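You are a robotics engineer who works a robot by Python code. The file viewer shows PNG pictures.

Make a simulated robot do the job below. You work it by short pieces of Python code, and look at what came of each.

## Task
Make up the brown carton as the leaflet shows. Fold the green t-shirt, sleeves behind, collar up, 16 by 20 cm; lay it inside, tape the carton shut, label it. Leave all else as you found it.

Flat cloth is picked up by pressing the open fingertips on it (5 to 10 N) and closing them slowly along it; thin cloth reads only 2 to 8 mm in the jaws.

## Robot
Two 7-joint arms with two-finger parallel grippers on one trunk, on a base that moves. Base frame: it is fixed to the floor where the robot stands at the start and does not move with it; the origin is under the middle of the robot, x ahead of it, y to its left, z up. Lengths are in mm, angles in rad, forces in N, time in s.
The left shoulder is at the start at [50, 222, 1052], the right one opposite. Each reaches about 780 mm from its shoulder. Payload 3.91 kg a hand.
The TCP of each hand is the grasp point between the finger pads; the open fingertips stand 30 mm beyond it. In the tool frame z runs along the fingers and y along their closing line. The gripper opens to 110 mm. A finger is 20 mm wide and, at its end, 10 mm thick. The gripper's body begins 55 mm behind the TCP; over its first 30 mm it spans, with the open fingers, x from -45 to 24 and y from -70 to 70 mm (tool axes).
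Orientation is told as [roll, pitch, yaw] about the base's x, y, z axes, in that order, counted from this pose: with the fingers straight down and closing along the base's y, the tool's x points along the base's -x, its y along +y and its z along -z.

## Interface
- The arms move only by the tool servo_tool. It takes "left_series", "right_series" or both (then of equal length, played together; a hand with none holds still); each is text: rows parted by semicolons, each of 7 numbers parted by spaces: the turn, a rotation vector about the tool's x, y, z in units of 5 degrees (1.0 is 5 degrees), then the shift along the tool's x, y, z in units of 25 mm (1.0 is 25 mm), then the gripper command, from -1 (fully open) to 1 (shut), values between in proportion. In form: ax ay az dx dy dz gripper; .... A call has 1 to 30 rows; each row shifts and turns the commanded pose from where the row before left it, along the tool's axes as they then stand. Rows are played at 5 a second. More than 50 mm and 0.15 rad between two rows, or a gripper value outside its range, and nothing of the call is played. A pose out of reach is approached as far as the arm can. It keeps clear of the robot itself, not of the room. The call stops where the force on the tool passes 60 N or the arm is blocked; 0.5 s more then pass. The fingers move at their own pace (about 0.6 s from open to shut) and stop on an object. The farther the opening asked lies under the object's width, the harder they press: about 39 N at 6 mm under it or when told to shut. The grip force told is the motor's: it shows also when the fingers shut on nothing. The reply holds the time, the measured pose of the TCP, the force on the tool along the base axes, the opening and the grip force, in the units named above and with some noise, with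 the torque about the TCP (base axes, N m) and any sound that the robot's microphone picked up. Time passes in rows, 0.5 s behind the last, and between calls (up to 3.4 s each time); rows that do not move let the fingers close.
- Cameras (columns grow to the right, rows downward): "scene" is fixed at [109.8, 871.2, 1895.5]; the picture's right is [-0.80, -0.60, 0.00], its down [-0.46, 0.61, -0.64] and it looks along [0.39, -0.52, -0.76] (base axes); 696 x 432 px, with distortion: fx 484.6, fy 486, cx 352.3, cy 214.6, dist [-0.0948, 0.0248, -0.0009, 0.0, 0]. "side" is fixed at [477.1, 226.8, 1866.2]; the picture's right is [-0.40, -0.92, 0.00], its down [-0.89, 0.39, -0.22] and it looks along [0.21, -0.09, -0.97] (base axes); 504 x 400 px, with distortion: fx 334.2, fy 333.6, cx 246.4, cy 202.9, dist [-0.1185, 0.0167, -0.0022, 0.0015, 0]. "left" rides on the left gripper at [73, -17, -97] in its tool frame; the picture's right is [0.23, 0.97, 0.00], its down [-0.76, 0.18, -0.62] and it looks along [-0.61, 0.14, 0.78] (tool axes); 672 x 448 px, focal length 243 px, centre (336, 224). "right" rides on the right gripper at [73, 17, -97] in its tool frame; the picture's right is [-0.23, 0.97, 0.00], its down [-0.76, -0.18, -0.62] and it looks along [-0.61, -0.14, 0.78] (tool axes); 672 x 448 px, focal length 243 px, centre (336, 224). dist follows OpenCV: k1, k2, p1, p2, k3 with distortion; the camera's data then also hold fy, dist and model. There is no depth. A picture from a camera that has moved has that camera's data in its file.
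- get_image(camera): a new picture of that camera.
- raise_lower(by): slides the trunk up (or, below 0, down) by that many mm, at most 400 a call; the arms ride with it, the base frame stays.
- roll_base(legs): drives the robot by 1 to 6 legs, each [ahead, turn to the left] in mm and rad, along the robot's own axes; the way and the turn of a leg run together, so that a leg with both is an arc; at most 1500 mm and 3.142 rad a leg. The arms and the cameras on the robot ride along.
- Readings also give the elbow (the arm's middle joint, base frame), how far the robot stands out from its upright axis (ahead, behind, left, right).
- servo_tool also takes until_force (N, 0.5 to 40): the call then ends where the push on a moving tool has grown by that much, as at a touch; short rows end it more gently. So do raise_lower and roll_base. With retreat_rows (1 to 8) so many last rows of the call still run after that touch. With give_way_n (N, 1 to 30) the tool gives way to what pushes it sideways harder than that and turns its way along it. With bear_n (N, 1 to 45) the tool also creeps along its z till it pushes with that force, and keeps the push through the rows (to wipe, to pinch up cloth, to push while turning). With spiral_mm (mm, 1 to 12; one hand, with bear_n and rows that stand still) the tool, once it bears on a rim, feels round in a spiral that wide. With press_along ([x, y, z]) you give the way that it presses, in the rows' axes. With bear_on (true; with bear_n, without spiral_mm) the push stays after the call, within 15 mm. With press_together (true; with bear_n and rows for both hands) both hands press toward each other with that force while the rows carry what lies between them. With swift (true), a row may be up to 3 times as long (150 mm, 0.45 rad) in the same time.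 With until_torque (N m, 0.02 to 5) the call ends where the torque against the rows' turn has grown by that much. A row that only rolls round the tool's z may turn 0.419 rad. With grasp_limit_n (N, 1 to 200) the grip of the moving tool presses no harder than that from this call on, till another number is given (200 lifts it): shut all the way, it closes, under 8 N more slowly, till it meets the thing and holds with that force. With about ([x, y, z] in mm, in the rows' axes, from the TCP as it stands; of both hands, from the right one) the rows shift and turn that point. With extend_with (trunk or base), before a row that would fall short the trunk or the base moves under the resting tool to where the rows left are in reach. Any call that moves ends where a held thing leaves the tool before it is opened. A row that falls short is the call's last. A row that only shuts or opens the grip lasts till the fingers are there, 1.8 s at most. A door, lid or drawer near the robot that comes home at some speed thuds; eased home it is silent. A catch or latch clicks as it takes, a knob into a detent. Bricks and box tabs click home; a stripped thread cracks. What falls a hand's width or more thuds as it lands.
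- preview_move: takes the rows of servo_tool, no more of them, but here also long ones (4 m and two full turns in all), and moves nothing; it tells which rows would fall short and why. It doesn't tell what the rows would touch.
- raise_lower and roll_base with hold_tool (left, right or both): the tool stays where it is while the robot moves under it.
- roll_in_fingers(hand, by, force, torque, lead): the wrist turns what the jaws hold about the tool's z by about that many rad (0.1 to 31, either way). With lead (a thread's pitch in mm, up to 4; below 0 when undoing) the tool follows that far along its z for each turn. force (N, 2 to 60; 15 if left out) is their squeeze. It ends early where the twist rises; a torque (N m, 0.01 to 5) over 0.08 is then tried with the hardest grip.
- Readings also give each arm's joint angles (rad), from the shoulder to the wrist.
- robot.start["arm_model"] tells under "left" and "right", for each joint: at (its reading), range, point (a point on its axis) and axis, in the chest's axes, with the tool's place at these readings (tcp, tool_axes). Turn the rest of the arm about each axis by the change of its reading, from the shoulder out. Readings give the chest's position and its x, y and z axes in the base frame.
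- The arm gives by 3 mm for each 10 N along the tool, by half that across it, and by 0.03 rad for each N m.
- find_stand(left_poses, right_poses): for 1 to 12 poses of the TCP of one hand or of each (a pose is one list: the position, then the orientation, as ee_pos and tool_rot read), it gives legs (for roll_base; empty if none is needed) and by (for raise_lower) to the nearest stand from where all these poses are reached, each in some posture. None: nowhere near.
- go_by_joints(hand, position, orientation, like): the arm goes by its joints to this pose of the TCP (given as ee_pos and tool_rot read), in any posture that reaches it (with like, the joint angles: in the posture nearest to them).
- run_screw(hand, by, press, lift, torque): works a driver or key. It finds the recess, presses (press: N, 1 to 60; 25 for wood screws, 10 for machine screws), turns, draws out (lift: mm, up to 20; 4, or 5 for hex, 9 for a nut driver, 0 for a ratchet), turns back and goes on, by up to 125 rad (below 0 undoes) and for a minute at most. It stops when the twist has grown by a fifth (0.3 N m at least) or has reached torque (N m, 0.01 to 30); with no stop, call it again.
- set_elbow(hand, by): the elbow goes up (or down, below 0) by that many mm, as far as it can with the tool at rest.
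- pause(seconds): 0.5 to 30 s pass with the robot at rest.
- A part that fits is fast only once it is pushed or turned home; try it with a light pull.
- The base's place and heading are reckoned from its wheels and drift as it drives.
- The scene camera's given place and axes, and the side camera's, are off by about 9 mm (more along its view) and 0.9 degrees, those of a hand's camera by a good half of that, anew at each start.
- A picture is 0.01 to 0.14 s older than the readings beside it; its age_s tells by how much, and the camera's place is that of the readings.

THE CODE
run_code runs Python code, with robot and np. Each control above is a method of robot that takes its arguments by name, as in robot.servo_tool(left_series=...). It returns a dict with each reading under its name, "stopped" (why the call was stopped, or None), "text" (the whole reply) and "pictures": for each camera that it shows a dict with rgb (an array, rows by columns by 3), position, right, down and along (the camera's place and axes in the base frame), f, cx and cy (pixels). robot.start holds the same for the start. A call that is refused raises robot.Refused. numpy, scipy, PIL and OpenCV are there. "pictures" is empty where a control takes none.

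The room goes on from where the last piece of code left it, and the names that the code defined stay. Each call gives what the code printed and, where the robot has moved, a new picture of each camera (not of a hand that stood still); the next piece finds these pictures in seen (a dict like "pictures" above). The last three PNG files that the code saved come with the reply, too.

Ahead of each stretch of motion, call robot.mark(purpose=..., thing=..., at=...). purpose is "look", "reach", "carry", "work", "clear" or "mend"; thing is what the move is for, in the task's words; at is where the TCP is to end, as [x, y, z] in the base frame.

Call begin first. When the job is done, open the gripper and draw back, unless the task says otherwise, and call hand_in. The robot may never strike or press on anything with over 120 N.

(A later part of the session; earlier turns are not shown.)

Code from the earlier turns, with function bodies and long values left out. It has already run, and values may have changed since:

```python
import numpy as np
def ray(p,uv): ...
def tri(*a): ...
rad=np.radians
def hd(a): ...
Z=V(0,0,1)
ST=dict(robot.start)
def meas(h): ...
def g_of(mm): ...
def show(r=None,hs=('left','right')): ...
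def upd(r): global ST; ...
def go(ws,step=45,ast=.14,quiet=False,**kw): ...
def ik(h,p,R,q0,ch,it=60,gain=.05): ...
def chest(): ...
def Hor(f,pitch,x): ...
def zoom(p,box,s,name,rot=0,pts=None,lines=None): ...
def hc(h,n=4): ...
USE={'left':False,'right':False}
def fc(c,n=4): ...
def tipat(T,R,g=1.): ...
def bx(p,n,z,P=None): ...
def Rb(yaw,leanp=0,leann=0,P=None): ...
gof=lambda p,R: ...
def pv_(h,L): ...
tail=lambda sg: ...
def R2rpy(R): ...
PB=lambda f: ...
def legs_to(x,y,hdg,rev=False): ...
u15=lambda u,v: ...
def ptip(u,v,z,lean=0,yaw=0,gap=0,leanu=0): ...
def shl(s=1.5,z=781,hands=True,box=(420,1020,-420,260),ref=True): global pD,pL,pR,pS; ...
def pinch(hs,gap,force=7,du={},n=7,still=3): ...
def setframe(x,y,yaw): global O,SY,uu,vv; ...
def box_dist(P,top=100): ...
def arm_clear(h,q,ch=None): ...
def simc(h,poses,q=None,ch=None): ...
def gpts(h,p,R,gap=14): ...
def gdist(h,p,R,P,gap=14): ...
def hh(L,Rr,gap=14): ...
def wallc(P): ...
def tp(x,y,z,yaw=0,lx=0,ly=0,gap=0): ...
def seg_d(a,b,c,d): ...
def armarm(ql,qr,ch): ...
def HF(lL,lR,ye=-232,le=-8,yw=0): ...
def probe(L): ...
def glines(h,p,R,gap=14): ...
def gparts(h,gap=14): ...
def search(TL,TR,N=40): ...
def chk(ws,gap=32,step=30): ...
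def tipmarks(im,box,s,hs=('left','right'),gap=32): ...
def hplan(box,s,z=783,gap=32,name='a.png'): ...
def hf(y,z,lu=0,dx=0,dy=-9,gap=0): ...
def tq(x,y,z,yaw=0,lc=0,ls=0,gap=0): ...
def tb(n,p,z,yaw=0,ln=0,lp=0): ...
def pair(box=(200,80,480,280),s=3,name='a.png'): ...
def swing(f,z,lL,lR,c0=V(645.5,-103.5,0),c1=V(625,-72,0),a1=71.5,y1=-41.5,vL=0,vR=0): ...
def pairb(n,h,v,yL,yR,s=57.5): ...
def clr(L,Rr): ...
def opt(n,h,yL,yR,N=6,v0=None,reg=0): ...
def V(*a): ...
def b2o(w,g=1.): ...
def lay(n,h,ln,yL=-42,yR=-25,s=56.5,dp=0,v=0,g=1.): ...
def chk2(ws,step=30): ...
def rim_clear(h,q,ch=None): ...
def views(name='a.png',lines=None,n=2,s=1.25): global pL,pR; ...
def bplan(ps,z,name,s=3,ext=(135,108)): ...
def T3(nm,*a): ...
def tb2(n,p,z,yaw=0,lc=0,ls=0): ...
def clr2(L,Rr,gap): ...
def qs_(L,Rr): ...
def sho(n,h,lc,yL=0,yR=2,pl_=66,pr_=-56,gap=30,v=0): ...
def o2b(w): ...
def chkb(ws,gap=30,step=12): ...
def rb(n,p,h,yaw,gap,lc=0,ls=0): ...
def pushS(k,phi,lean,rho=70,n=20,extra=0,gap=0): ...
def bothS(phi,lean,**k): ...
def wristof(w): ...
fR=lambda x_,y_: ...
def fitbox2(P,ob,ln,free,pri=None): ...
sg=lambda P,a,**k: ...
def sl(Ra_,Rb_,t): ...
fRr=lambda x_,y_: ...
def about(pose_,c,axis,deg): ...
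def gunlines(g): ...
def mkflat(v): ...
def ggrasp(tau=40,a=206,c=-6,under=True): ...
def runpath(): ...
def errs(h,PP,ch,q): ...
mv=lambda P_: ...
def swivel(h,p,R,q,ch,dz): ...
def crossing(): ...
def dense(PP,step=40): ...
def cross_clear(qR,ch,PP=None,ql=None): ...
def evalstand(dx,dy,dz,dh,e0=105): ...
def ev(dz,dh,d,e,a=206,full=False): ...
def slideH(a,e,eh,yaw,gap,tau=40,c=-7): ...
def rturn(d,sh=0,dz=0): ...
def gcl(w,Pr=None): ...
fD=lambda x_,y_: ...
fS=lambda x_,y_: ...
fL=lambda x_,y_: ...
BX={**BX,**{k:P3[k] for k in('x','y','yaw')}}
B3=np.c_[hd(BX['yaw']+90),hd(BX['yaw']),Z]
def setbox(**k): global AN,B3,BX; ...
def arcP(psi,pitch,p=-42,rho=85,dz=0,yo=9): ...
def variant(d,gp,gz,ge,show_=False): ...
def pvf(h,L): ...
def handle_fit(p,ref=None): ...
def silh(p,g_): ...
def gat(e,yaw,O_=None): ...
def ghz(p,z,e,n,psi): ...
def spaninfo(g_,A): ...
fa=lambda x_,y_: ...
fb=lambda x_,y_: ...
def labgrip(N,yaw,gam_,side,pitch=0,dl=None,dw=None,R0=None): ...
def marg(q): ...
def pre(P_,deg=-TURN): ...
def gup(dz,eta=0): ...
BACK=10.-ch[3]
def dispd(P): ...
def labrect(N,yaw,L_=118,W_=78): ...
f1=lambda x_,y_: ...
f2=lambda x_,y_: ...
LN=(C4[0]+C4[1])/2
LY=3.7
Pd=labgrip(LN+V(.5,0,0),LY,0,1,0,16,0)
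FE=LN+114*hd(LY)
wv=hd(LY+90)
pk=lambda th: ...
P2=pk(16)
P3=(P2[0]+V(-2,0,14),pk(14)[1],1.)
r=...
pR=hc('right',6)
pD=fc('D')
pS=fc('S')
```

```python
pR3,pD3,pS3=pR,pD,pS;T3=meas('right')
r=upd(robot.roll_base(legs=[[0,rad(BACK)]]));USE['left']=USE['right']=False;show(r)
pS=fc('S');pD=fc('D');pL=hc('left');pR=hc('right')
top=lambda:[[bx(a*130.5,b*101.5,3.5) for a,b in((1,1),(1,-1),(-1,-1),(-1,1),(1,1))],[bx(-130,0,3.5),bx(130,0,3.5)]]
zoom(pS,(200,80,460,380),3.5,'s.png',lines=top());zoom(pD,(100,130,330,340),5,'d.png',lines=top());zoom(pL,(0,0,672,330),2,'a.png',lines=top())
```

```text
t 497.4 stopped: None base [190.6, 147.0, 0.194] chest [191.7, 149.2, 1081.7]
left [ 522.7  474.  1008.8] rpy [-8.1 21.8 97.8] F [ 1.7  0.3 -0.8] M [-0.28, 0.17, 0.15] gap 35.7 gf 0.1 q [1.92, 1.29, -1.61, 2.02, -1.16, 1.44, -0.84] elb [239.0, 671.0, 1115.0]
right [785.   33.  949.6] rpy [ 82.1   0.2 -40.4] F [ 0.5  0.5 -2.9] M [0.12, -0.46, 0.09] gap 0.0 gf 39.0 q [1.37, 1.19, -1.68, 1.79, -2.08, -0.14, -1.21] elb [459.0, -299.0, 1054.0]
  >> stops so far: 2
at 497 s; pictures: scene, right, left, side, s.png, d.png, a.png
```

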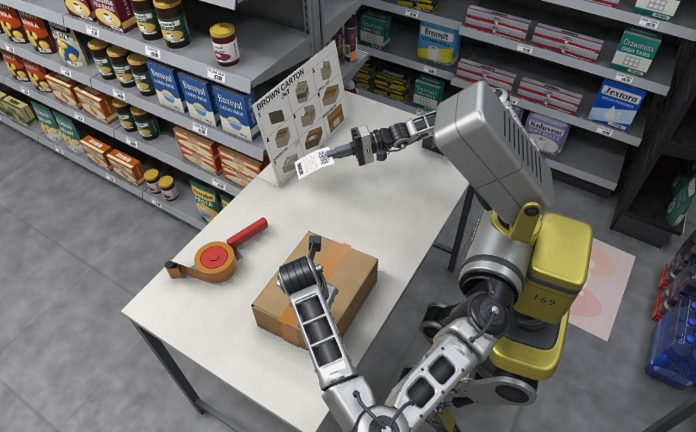

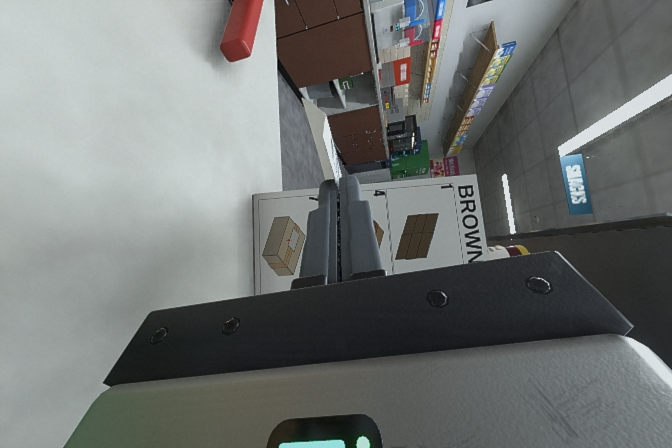

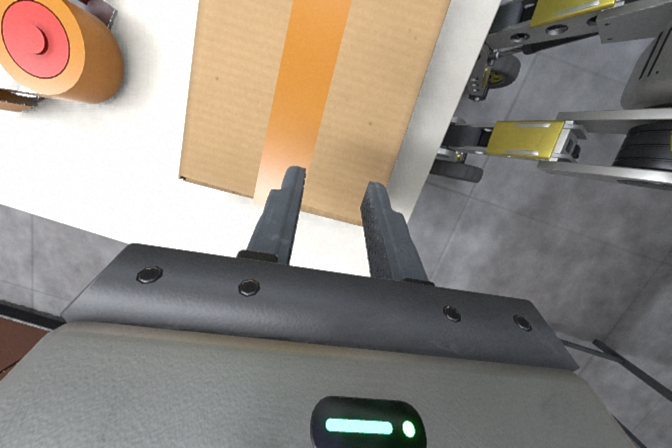

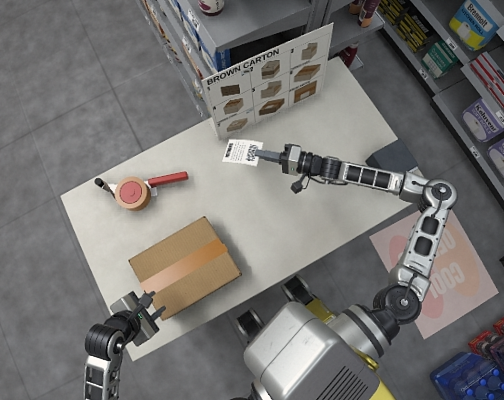

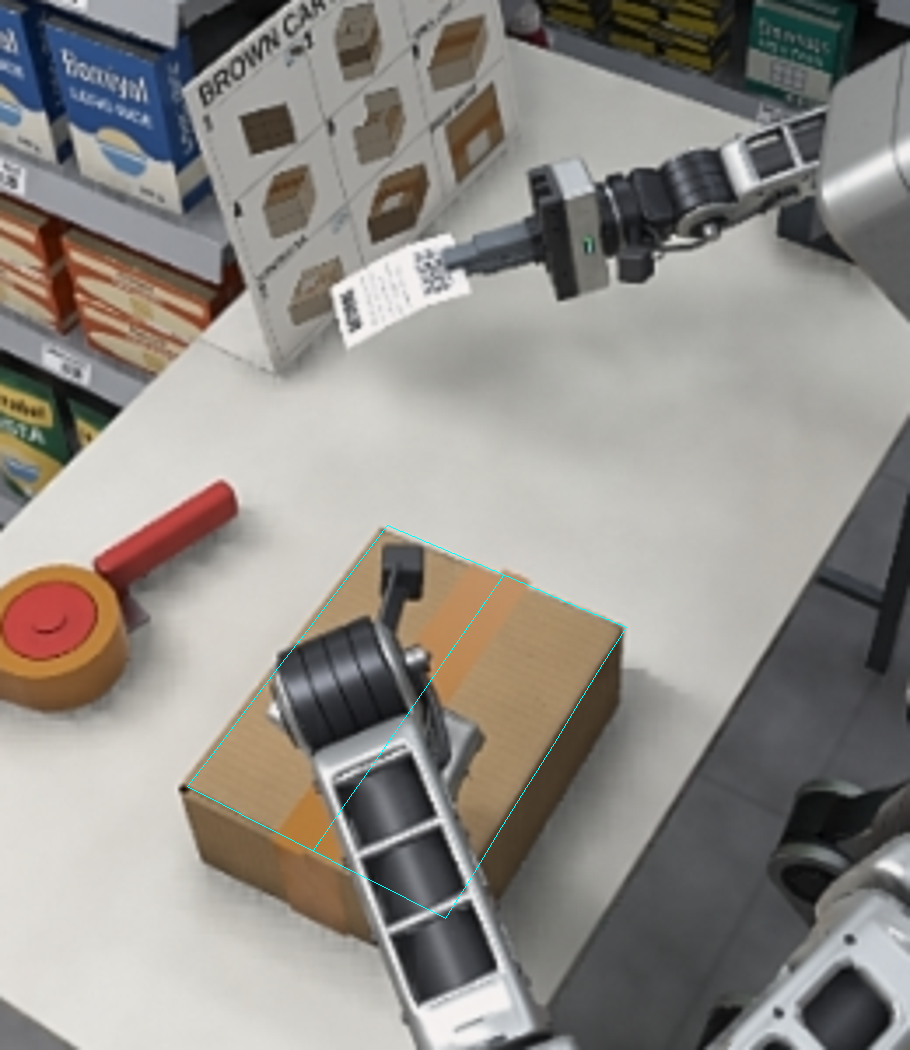

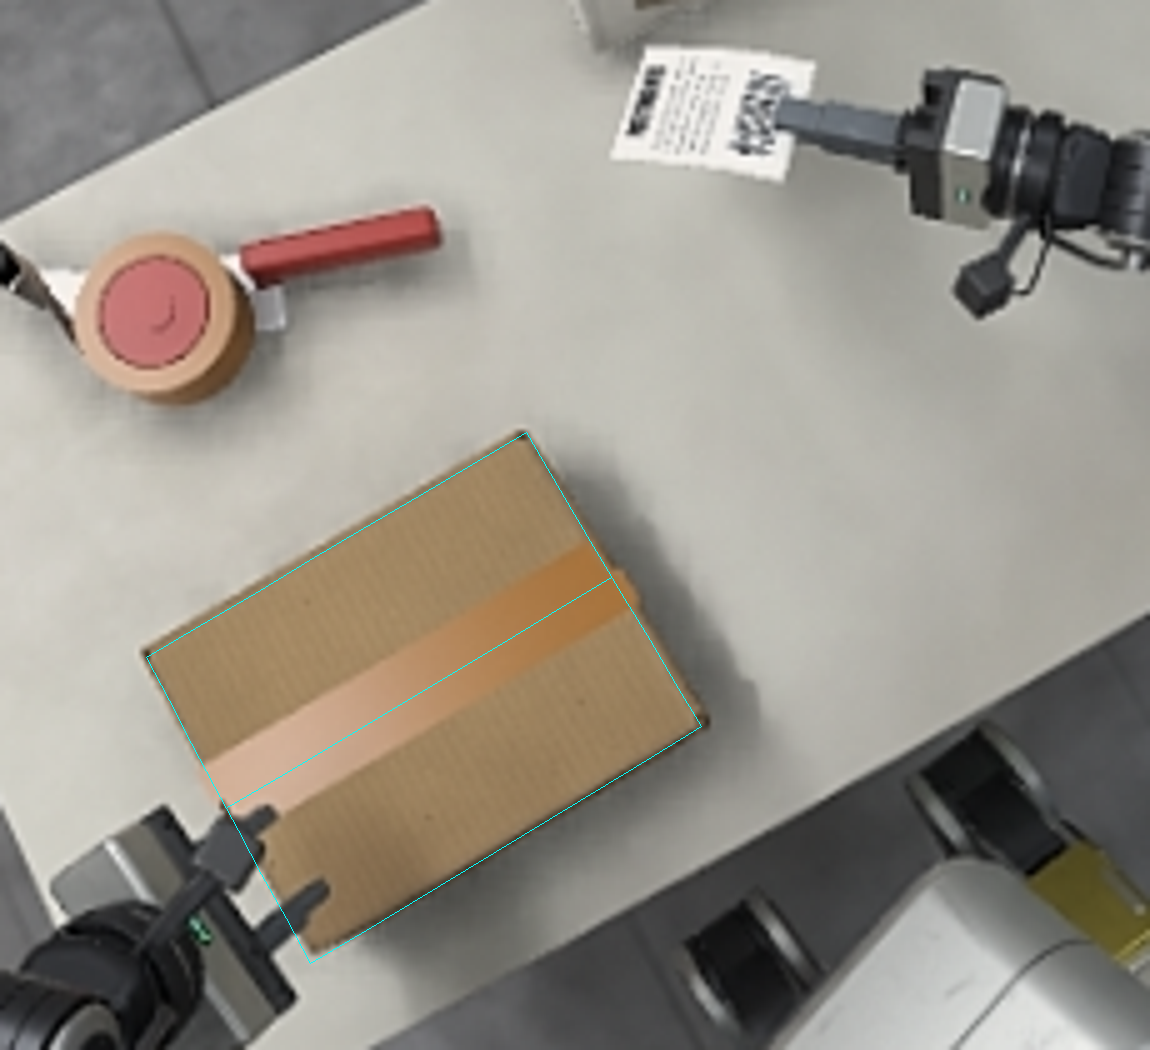

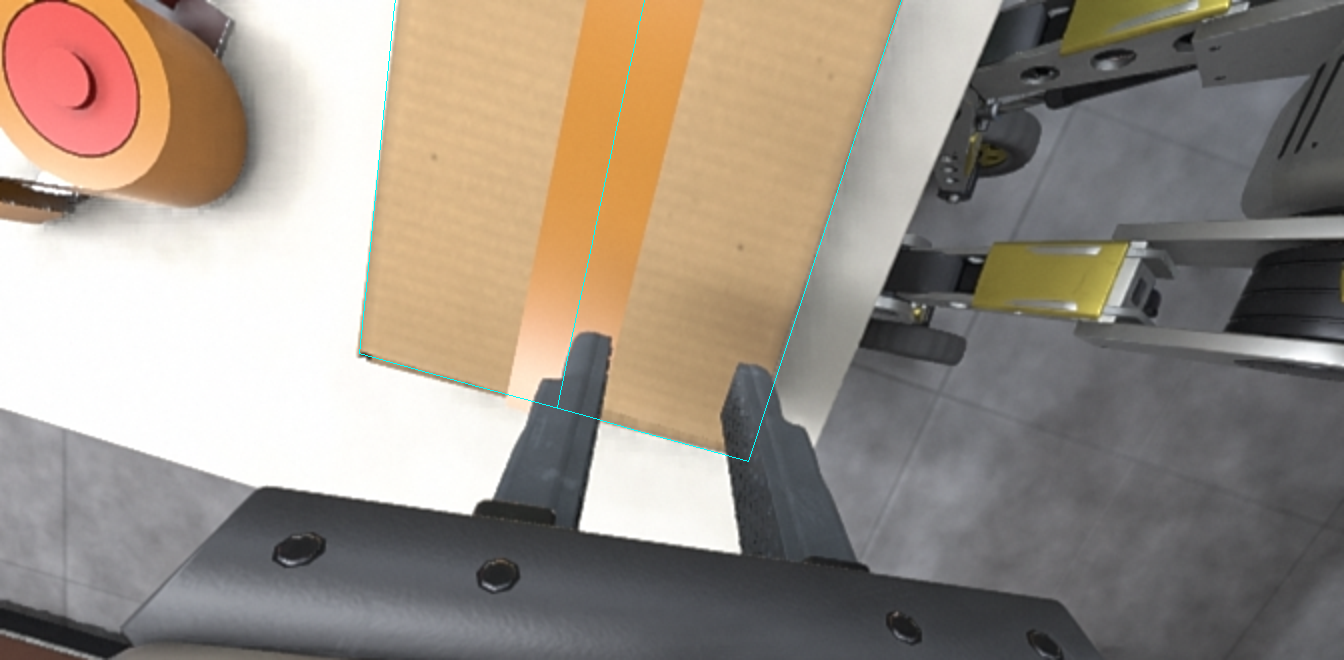

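```python
zoom(pS,(285,135,355,195),14,'s.png');zoom(pD,(212,128,282,178),14,'d.png');zoom(pR,(285,80,375,200),8,'a.png')
```

```text
at 497 s; pictures: s.png, d.png, a.png
```

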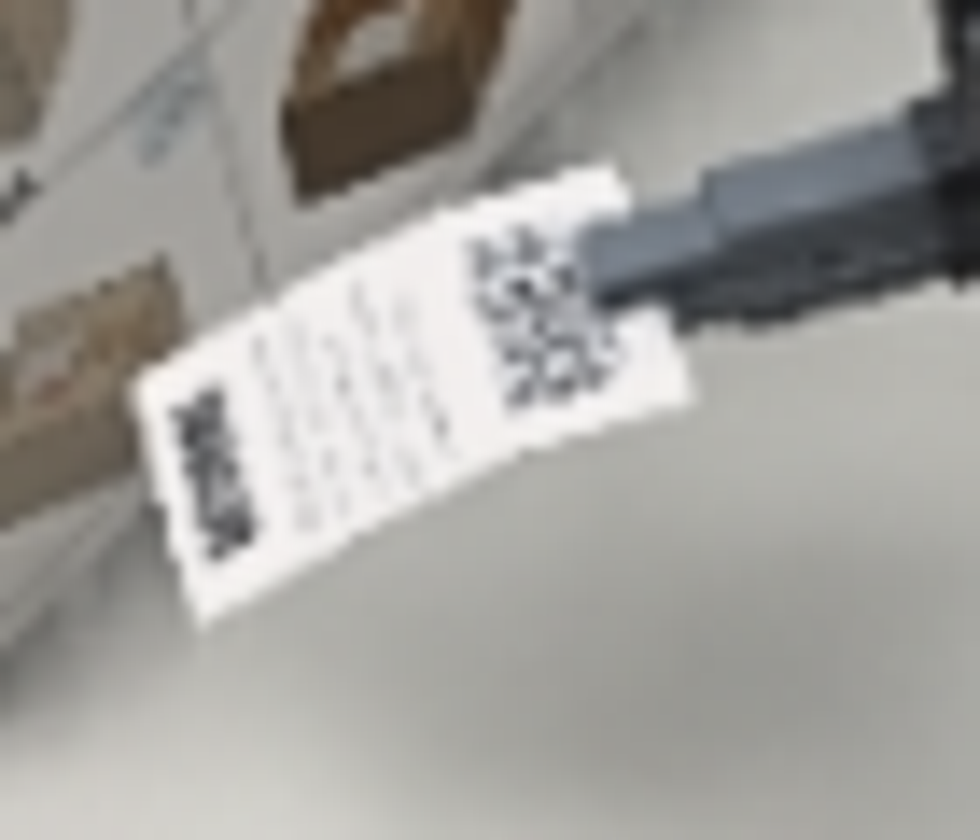

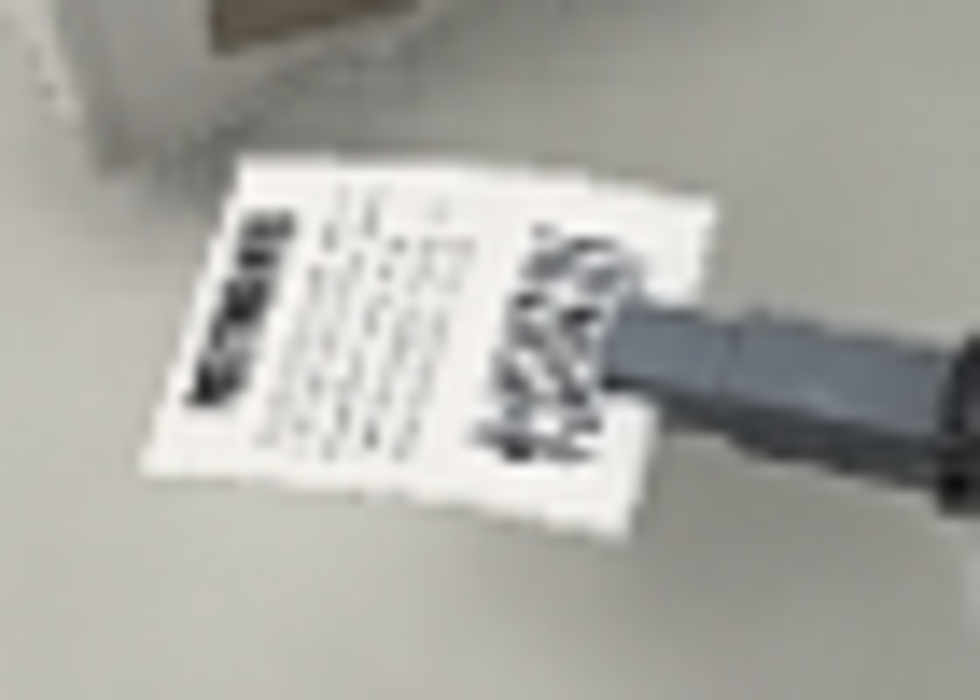

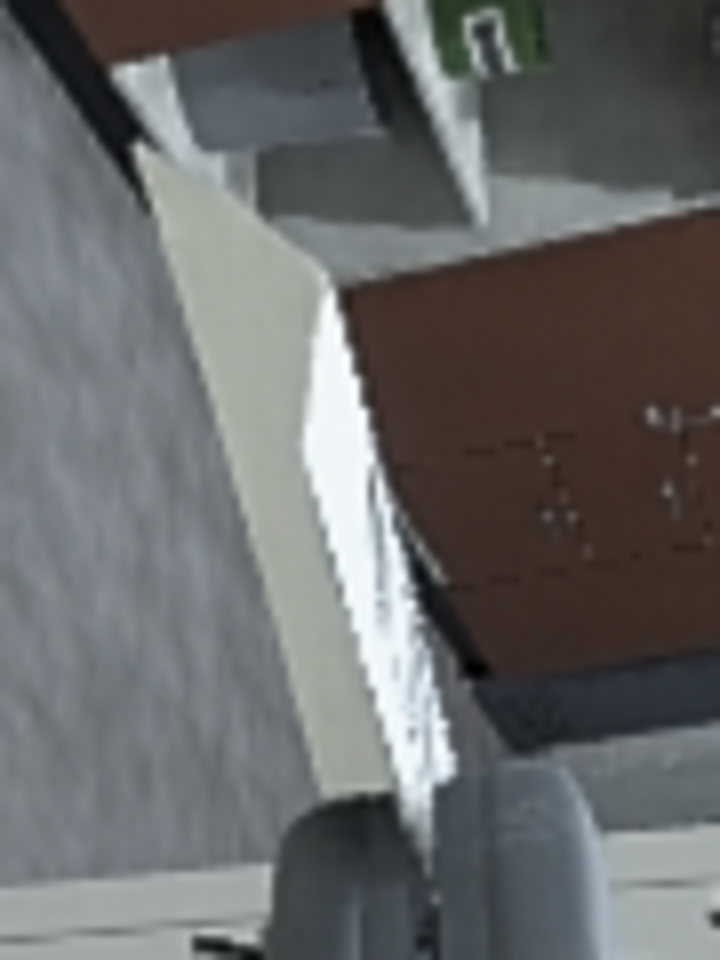

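```python
fs=lambda x_,y_:(285+x_/14-.5,135+y_/14-.5);fd=lambda x_,y_:(212+x_/14-.5,128+y_/14-.5);fr=lambda x_,y_:(285+x_/8-.5,80+y_/8-.5)
pT,RT=meas('right')
for k,a_,b_ in(('NL',(698,402),(628,542)),('NR',(613,163),(718,200)),('FL',(200,630),(138,472)),('FR',(130,385),(240,155))):
    X,e=tri((pS,fs(*a_)),(pD,fd(*b_)));print(k,((X-pT)@RT).round(1),e)
def onx(p,uv,x):
    o,v=ray(p,uv);o=(o-pT)@RT;v=v@RT;return o+v*(x-o[0])/v[0]
for xx in(37,38,39): print(xx,[onx(pR,fr(*uv),xx).round(1) for uv in((303,455),(330,278),(235,203),(135,143))])
def ony(p,uv,y):
    o,v=ray(p,uv);o=(o-pT)@RT;v=v@RT;return o+v*(y-o[1])/v[1]
print(ony(pR,fr(303,455),0),ony(pR,fr(330,278),0))
```

```text
NL [35.3 -3.1 17.2] [1.5, 1.5]
NR [-44.4  -4.7  18.6] [0.4, 0.4]
FL [ 36.3 -24.3 129. ] [0.1, 0.1]
FR [-42.1 -25.8 130. ] [0.4, 0.4]
37 [array([37. , -0.9, 19.7]), array([37. , -0.5, 58.7]), array([ 37. , -10.4,  92.9]), array([ 37. , -24.7, 135.3])]
38 [array([38. , -0.5, 16.6]), array([38. , -0.1, 54.5]), array([38. , -9.7, 87.8]), array([ 38. , -23.7, 129. ])]
39 [array([39. , -0.1, 13.4]), array([39. ,  0.3, 50.3]), array([39. , -9.1, 82.7]), array([ 39. , -22.6, 122.7])]
[39.2  0.  12.9] [38.2  0.  53.8]
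at 497 s; pictures: none, as the robot has not moved
```

```python
pv=hd(BX['yaw']+90);ZS=4.0;NL_=-51.
def lp(hp,hz,pitch,g=1.,n=None):
    R=Hor(hd(BX['yaw']+90),pitch,np.cross(Z,hd(BX['yaw']+90)));return (bx(hp,NL_ if n is None else n,ZS+hz)-53.5*R[:,2],R,g)
def lroll(phi,pitch,dz=0): return lp(57-76*np.cos(rad(phi)),76*np.sin(rad(phi))+dz,pitch)
FEt=V(0,-23.7,127)
Hov=lroll(36,19,22);print('hover',Hov[0],'far edge',((Hov[0]+Hov[1]@FEt-bx(0,0,0))@B3).round(1))
ch=chest();qR=np.array(ST['right_joint angles']);qL=np.array(ST['left_joint angles'])
pr0,Rr0=meas('right');W_=[]
for t in np.linspace(0,1,11)[1:]:
    p=pr0+(Hov[0]-pr0)*t+Z*25*np.sin(np.pi*t)-pv*35*np.sin(np.pi*t);R=sl(Rr0,Hov[1],t);W_.append((p,R,1.))
q=qR.copy()
for p,R,g in W_+[lroll(36,19),lroll(18,24),lroll(0,29),lp(-50,25,29)]:
    q,e,ea,el=ik('right',p,R,q,ch,20,0.02)
    print(p.round(),'err %.1f'%max(e,ea),np.round(q,2).tolist(),el.round(),'hand-box',round(box_dist(gpts('right',p,R,0),4)),'far edge',((p+R@FEt-bx(0,0,0))@B3).round(),'hh',round(hh(meas('left'),(p,R),36)))
print(pvf('right',W_+[lroll(36,19),lroll(0,29),lp(-50,25,29)]))
for pp,ln in((38,22),(20,15),(2,22)):
    Lp=tipat(bx(pp,-51,ZS),Rb(BX['yaw']+90,ln,0));print(pp,ln,hh(Lp,lroll(0,29),36))
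```

```text
hover [547.5 321.2 970.8] far edge [ 57.3 -51.   24.3]
[763.  51. 959.] err 0.0 [1.56, 1.19, -1.87, 1.86, -2.16, -0.16, -1.1] [ 461. -299. 1075.] hand-box 201 far edge [-259.  213.   34.] hh 428
[740.  70. 969.] err 0.0 [1.73, 1.17, -2.04, 1.91, -2.22, -0.18, -1.0] [ 464. -297. 1094.] hand-box 180 far edge [-232.  185.   40.] hh 403
[717.  91. 976.] err 0.0 [1.85, 1.14, -2.15, 1.97, -2.26, -0.19, -0.94] [ 469. -291. 1110.] hand-box 160 far edge [-203.  156.   46.] hh 372
[694. 115. 982.] err 0.0 [1.93, 1.09, -2.22, 2.01, -2.28, -0.19, -0.91] [ 477. -283. 1124.] hand-box 140 far edge [-173.  127.   49.] hh 339
[670. 142. 985.] err 0.0 [1.97, 1.03, -2.24, 2.05, -2.26, -0.19, -0.91] [ 488. -270. 1135.] hand-box 118 far edge [-140.   98.   50.] hh 303
[646. 173. 986.] err 0.0 [1.97, 0.95, -2.22, 2.08, -2.21, -0.17, -0.94] [ 502. -253. 1143.] hand-box 98 far edge [-104.   68.   49.] hh 265
[622. 207. 985.] err 0.0 [1.94, 0.85, -2.18, 2.09, -2.15, -0.15, -0.98] [ 520. -230. 1146.] hand-box 82 far edge [-66.  39.  45.] hh 224
[597. 243. 981.] err 0.0 [1.9, 0.74, -2.12, 2.08, -2.08, -0.12, -1.04] [ 538. -201. 1146.] hand-box 76 far edge [-26.   9.  39.] hh 182
[573. 282. 976.] err 0.0 [1.86, 0.61, -2.07, 2.05, -2.01, -0.1, -1.09] [ 555. -165. 1145.] hand-box 63 far edge [ 16. -21.  32.] hh 140
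[547. 321. 971.] err 0.0 [1.85, 0.46, -2.05, 1.99, -1.96, -0.1, -1.1] [ 568. -121. 1149.] hand-box 50 far edge [ 57. -51.  24.] hh 96
[547. 321. 949.] err 0.0 [1.76, 0.46, -2.03, 1.97, -1.94, -0.08, -1.2] [ 572. -122. 1125.] hand-box 28 far edge [ 57. -51.   2.] hh 98
[549. 312. 932.] err 0.0 [1.84, 0.43, -2.13, 1.98, -1.92, -0.09, -1.17] [ 570. -114. 1147.] hand-box 18 far edge [ 42. -51. -24.] hh 110
[549. 311. 913.] err 0.0 [1.89, 0.37, -2.2, 1.96, -1.9, -0.08, -1.15] [ 569.  -98. 1159.] hand-box 3 far edge [ 34. -51. -52.] hh 120
[552. 280. 938.] err 0.0 [2.07, 0.41, -2.34, 2.04, -1.98, -0.19, -1.0] [ 550. -114. 1204.] hand-box 28 far edge [  3. -51. -27.] hh 140
13 rows: every row is in reach
38 22 62.76197265853379
20 15 43.699243715968855
2 22 29.383353894129485
at 497 s; pictures: scene, side
```

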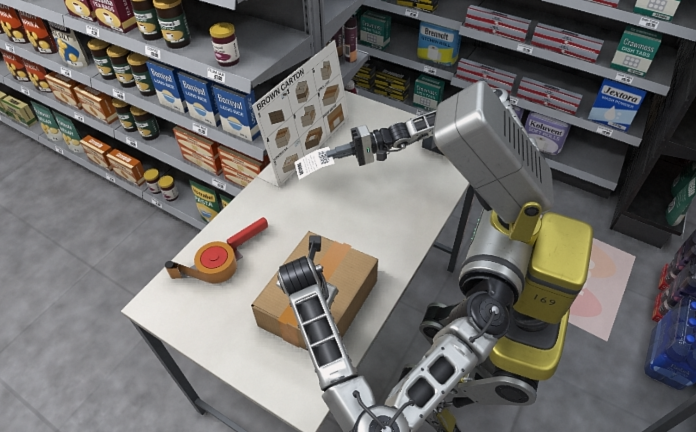

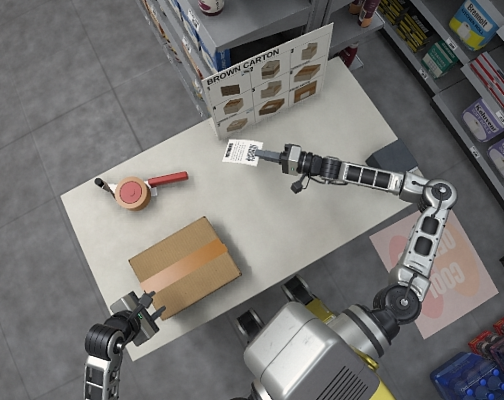

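```python
robot.mark(purpose='carry',thing='label',at=lroll(0,29)[0].round().tolist())
ws=[]
for u in np.linspace(0,1,16)[1:]:
    t=.5*u+.5*u*u*(3-2*u)
    ws.append(dict(right=(pr0+(Hov[0]-pr0)*t+Z*25*np.sin(np.pi*t)-pv*35*np.sin(np.pi*t),sl(Rr0,Hov[1],t),1.)))
r=go(ws)
pS=fc('S');pD=fc('D');pL=hc('left');pR=hc('right')
tgt=lambda:[[bx(a*57,NL_+b*38,ZS) for a,b in((1,1),(1,-1),(-1,-1),(-1,1),(1,1))]]
def labmodel():
    p,R=meas('right');return [[p+R@V(*v) for v in((38,0,15),(38,0,53.5),(38,-9.7,89),(38,-23.7,127),(-38,-23.7,127),(-38,-9.7,89),(-38,0,53.5),(-38,0,15))]]
zoom(pL,(170,0,510,260),3.5,'a.png',lines=top()+tgt()+labmodel());zoom(pR,(100,0,440,300),3.5,'b.png',lines=top()+tgt()+labmodel());zoom(pD,(120,200,280,340),7,'d.png',lines=top()+tgt()+labmodel())
```

```text
t 500.8 stopped: None base [190.6, 147.0, 0.194] chest [191.7, 149.1, 1081.7]
right [547.8 321.1 971.6] rpy [70.9 -0.1  7. ] F [ 0.2 -1.1 -2.9] M [0.16, 0.16, -0.37] gap 0.0 gf 39.0 q [1.82, 0.47, -2.01, 1.98, -2.28, -0.07, -0.8] elb [568.0, -125.0, 1140.0]
  >> right joints allow a turn about the tool's z of: [4.189, -2.618] | stops so far: 2
  rows 15 / 15 err {'right': [0.9, 0.2]}
at 501 s; pictures: scene, right, side, a.png, b.png, d.png
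```

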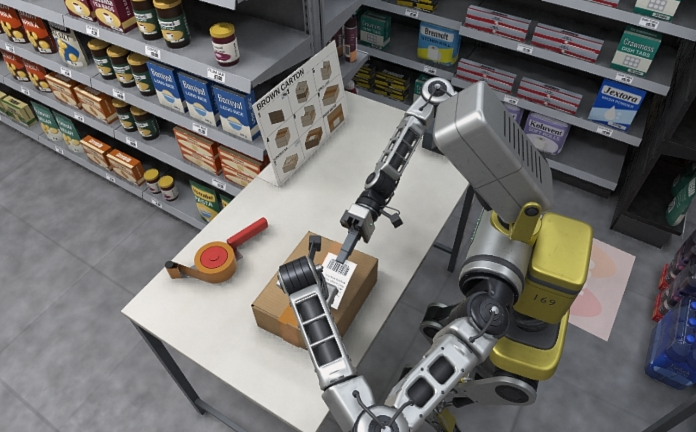

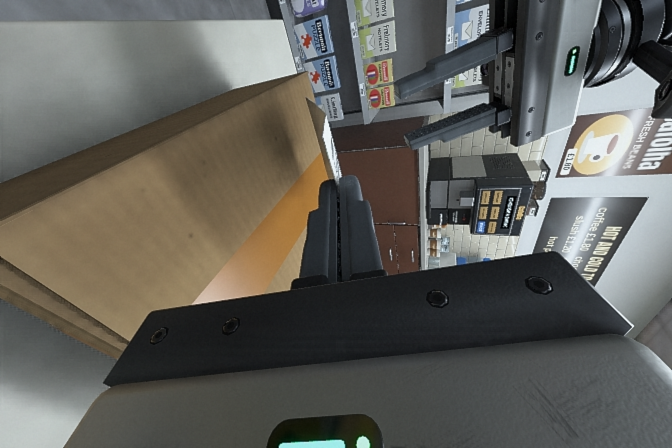

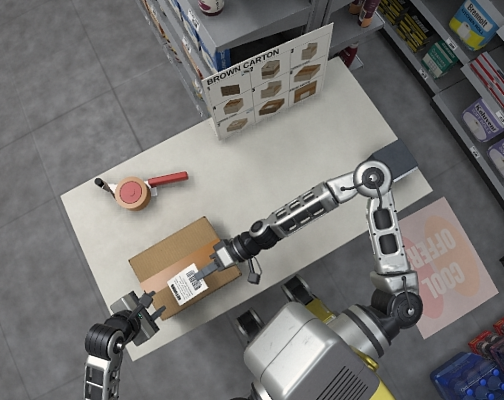

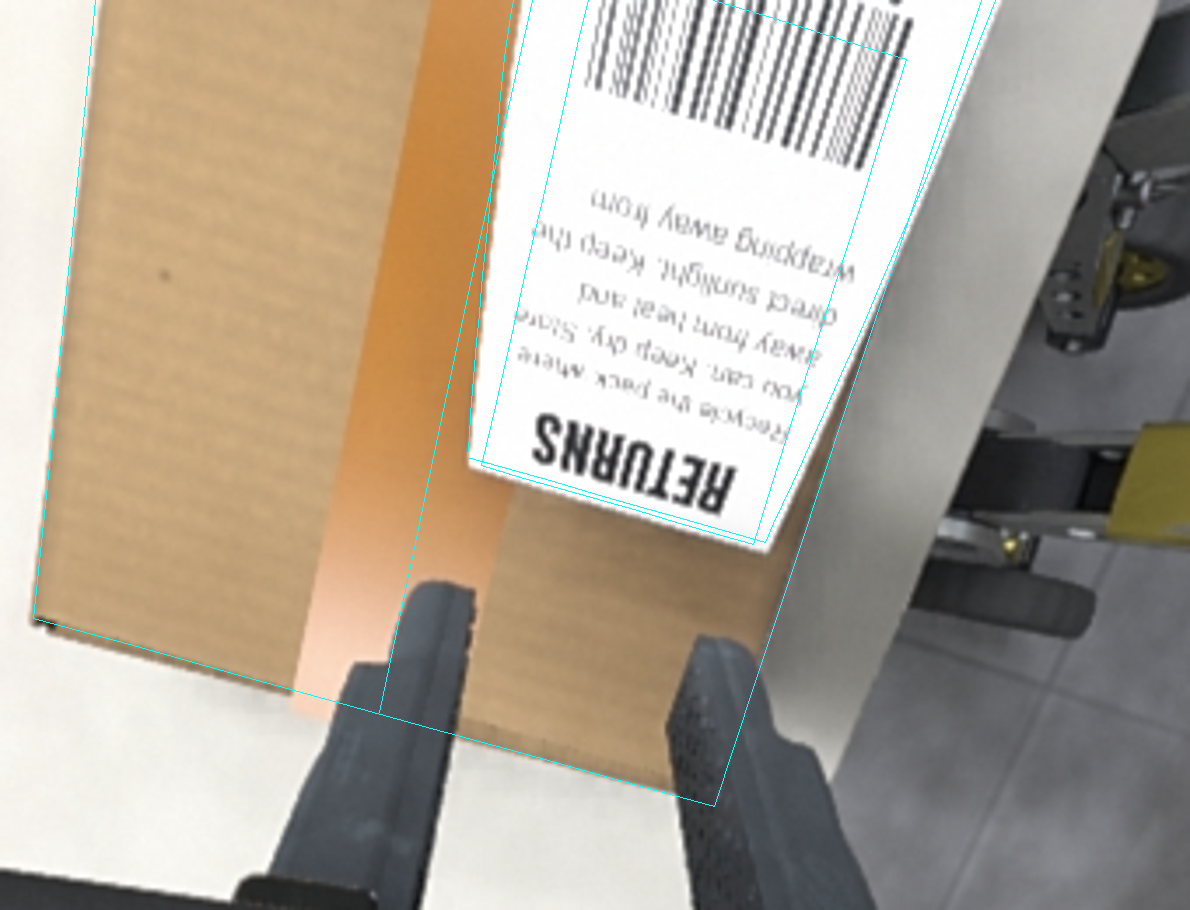

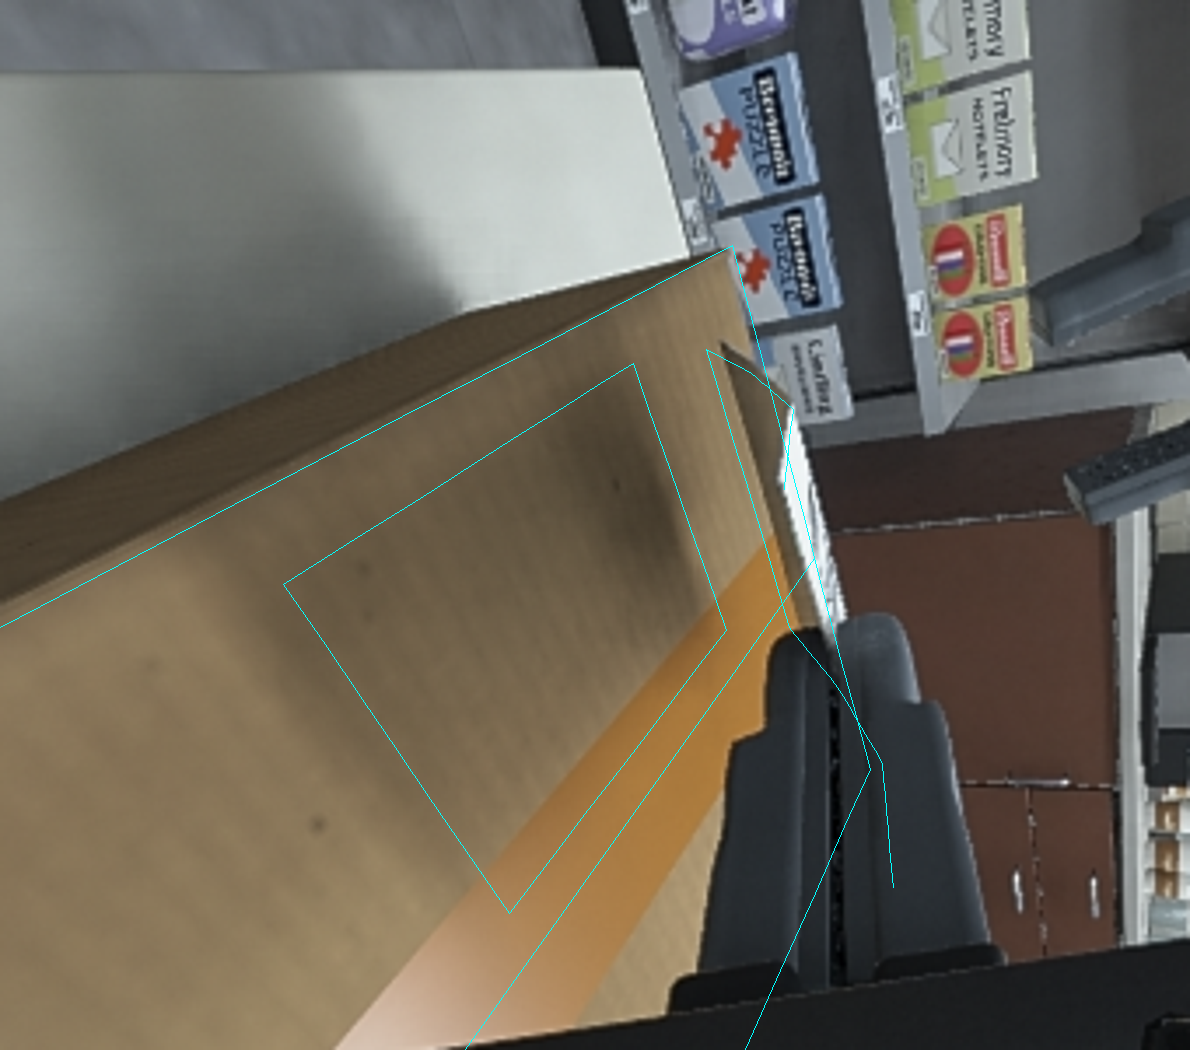

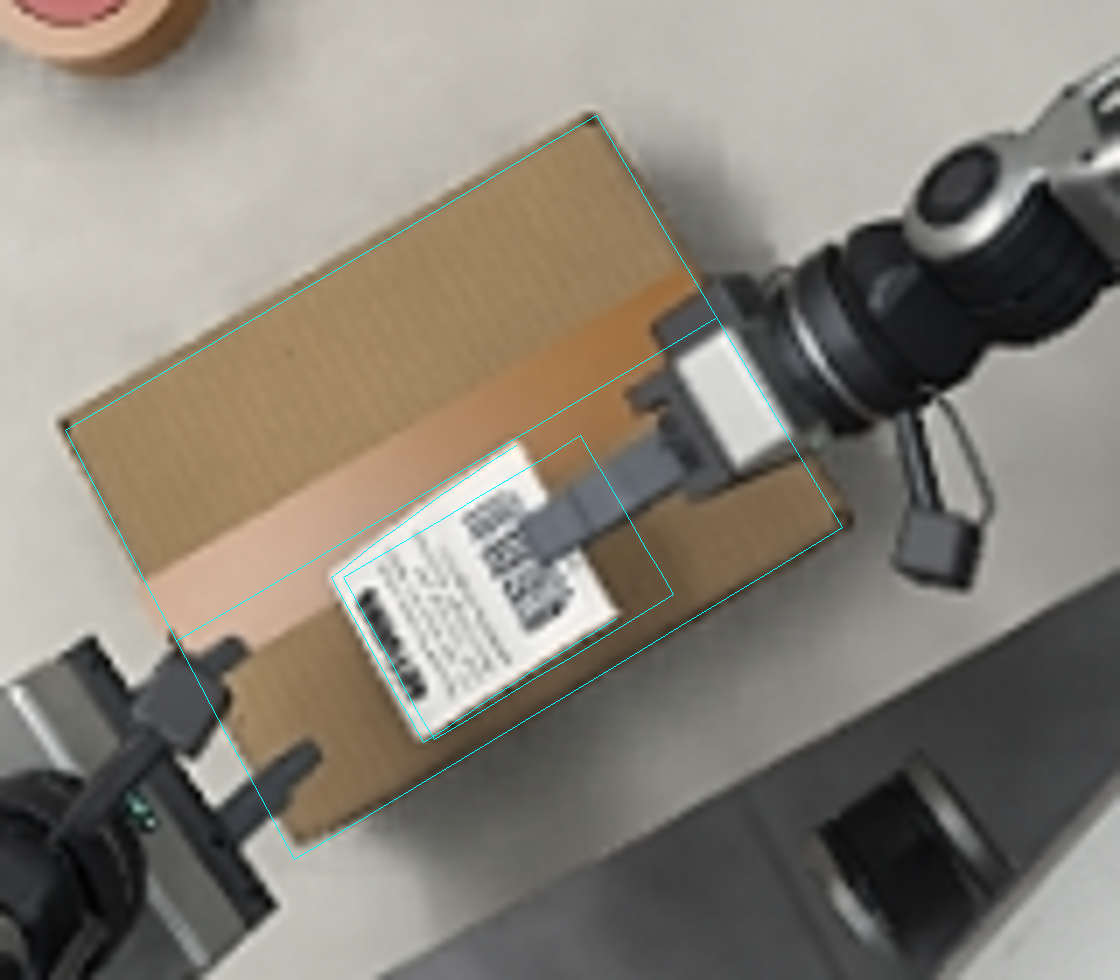

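```python
USE['right']=True;USE['left']=False
RLp=Rb(BX['yaw']+90,18,0);gl=g_of(34)
lt=lambda p,z,R=None,n=None:tipat(bx(p,NL_ if n is None else n,ZS+z),RLp if R is None else R,gl)
pl0,Rl0=meas('left');Lh=lt(46,40)
seq=[lroll(34,19,14),lroll(34,19,6),lroll(34,19,1),lroll(31,20),lroll(27,21),lroll(22,23),lroll(17,25),lroll(12,26.5),lroll(8,28),lroll(4.5,29),lroll(2,29),lroll(.6,29)]
ws=[dict(right=s,left=(pl0+(Lh[0]-pl0)*t,sl(Rl0,Lh[1],t),gl)) for s,t in zip(seq,np.linspace(0,1,len(seq)+1)[1:])]
print(chk(ws,34))
r=go(ws,until_force=9)
def look(sd=True):
    global pS,pD,pL,pR
    pD=fc('D');pL=hc('left');pR=hc('right')
    zoom(pL,(130,0,570,290),2.8,'a.png',lines=top()+tgt());zoom(pR,(160,0,440,260),4,'b.png',lines=tgt())
    if sd: zoom(pD,(120,200,280,340),6,'d.png',lines=top()+tgt())
look()
```

```text
[ 63. 317. 101.  54.]
t 504.3 stopped: None base [190.6, 147.0, 0.194] chest [191.7, 149.3, 1081.7]
left [534.2 430.5 953.2] rpy [-0.2 18.3 96.8] F [2.3 0.6 1.5] M [-0.18, 0.41, -0.09] gap 33.1 gf 0.0 q [1.8, 1.11, -1.67, 2.0, -1.21, 1.4, -0.77] elb [293.0, 658.0, 1114.0]
right [548.8 310.4 913.6] rpy [61.  -0.1  7. ] F [-1.1 -0.5 -2. ] M [0.0, 0.05, -0.53] gap 0.0 gf 38.8 q [1.86, 0.39, -2.16, 1.96, -2.28, -0.05, -0.8] elb [570.0, -104.0, 1152.0]
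  >> left joints allow a turn about the tool's z of: [2.269, -3.84] | right joints allow a turn about the tool's z of: [4.189, -2.793] | stops so far: 2
  rows 12 / 12 err {'left': [0.4, 0.4], 'right': [0.3, 0.2]}
at 504 s; pictures: scene, right, left, side, a.png, b.png, d.png
```

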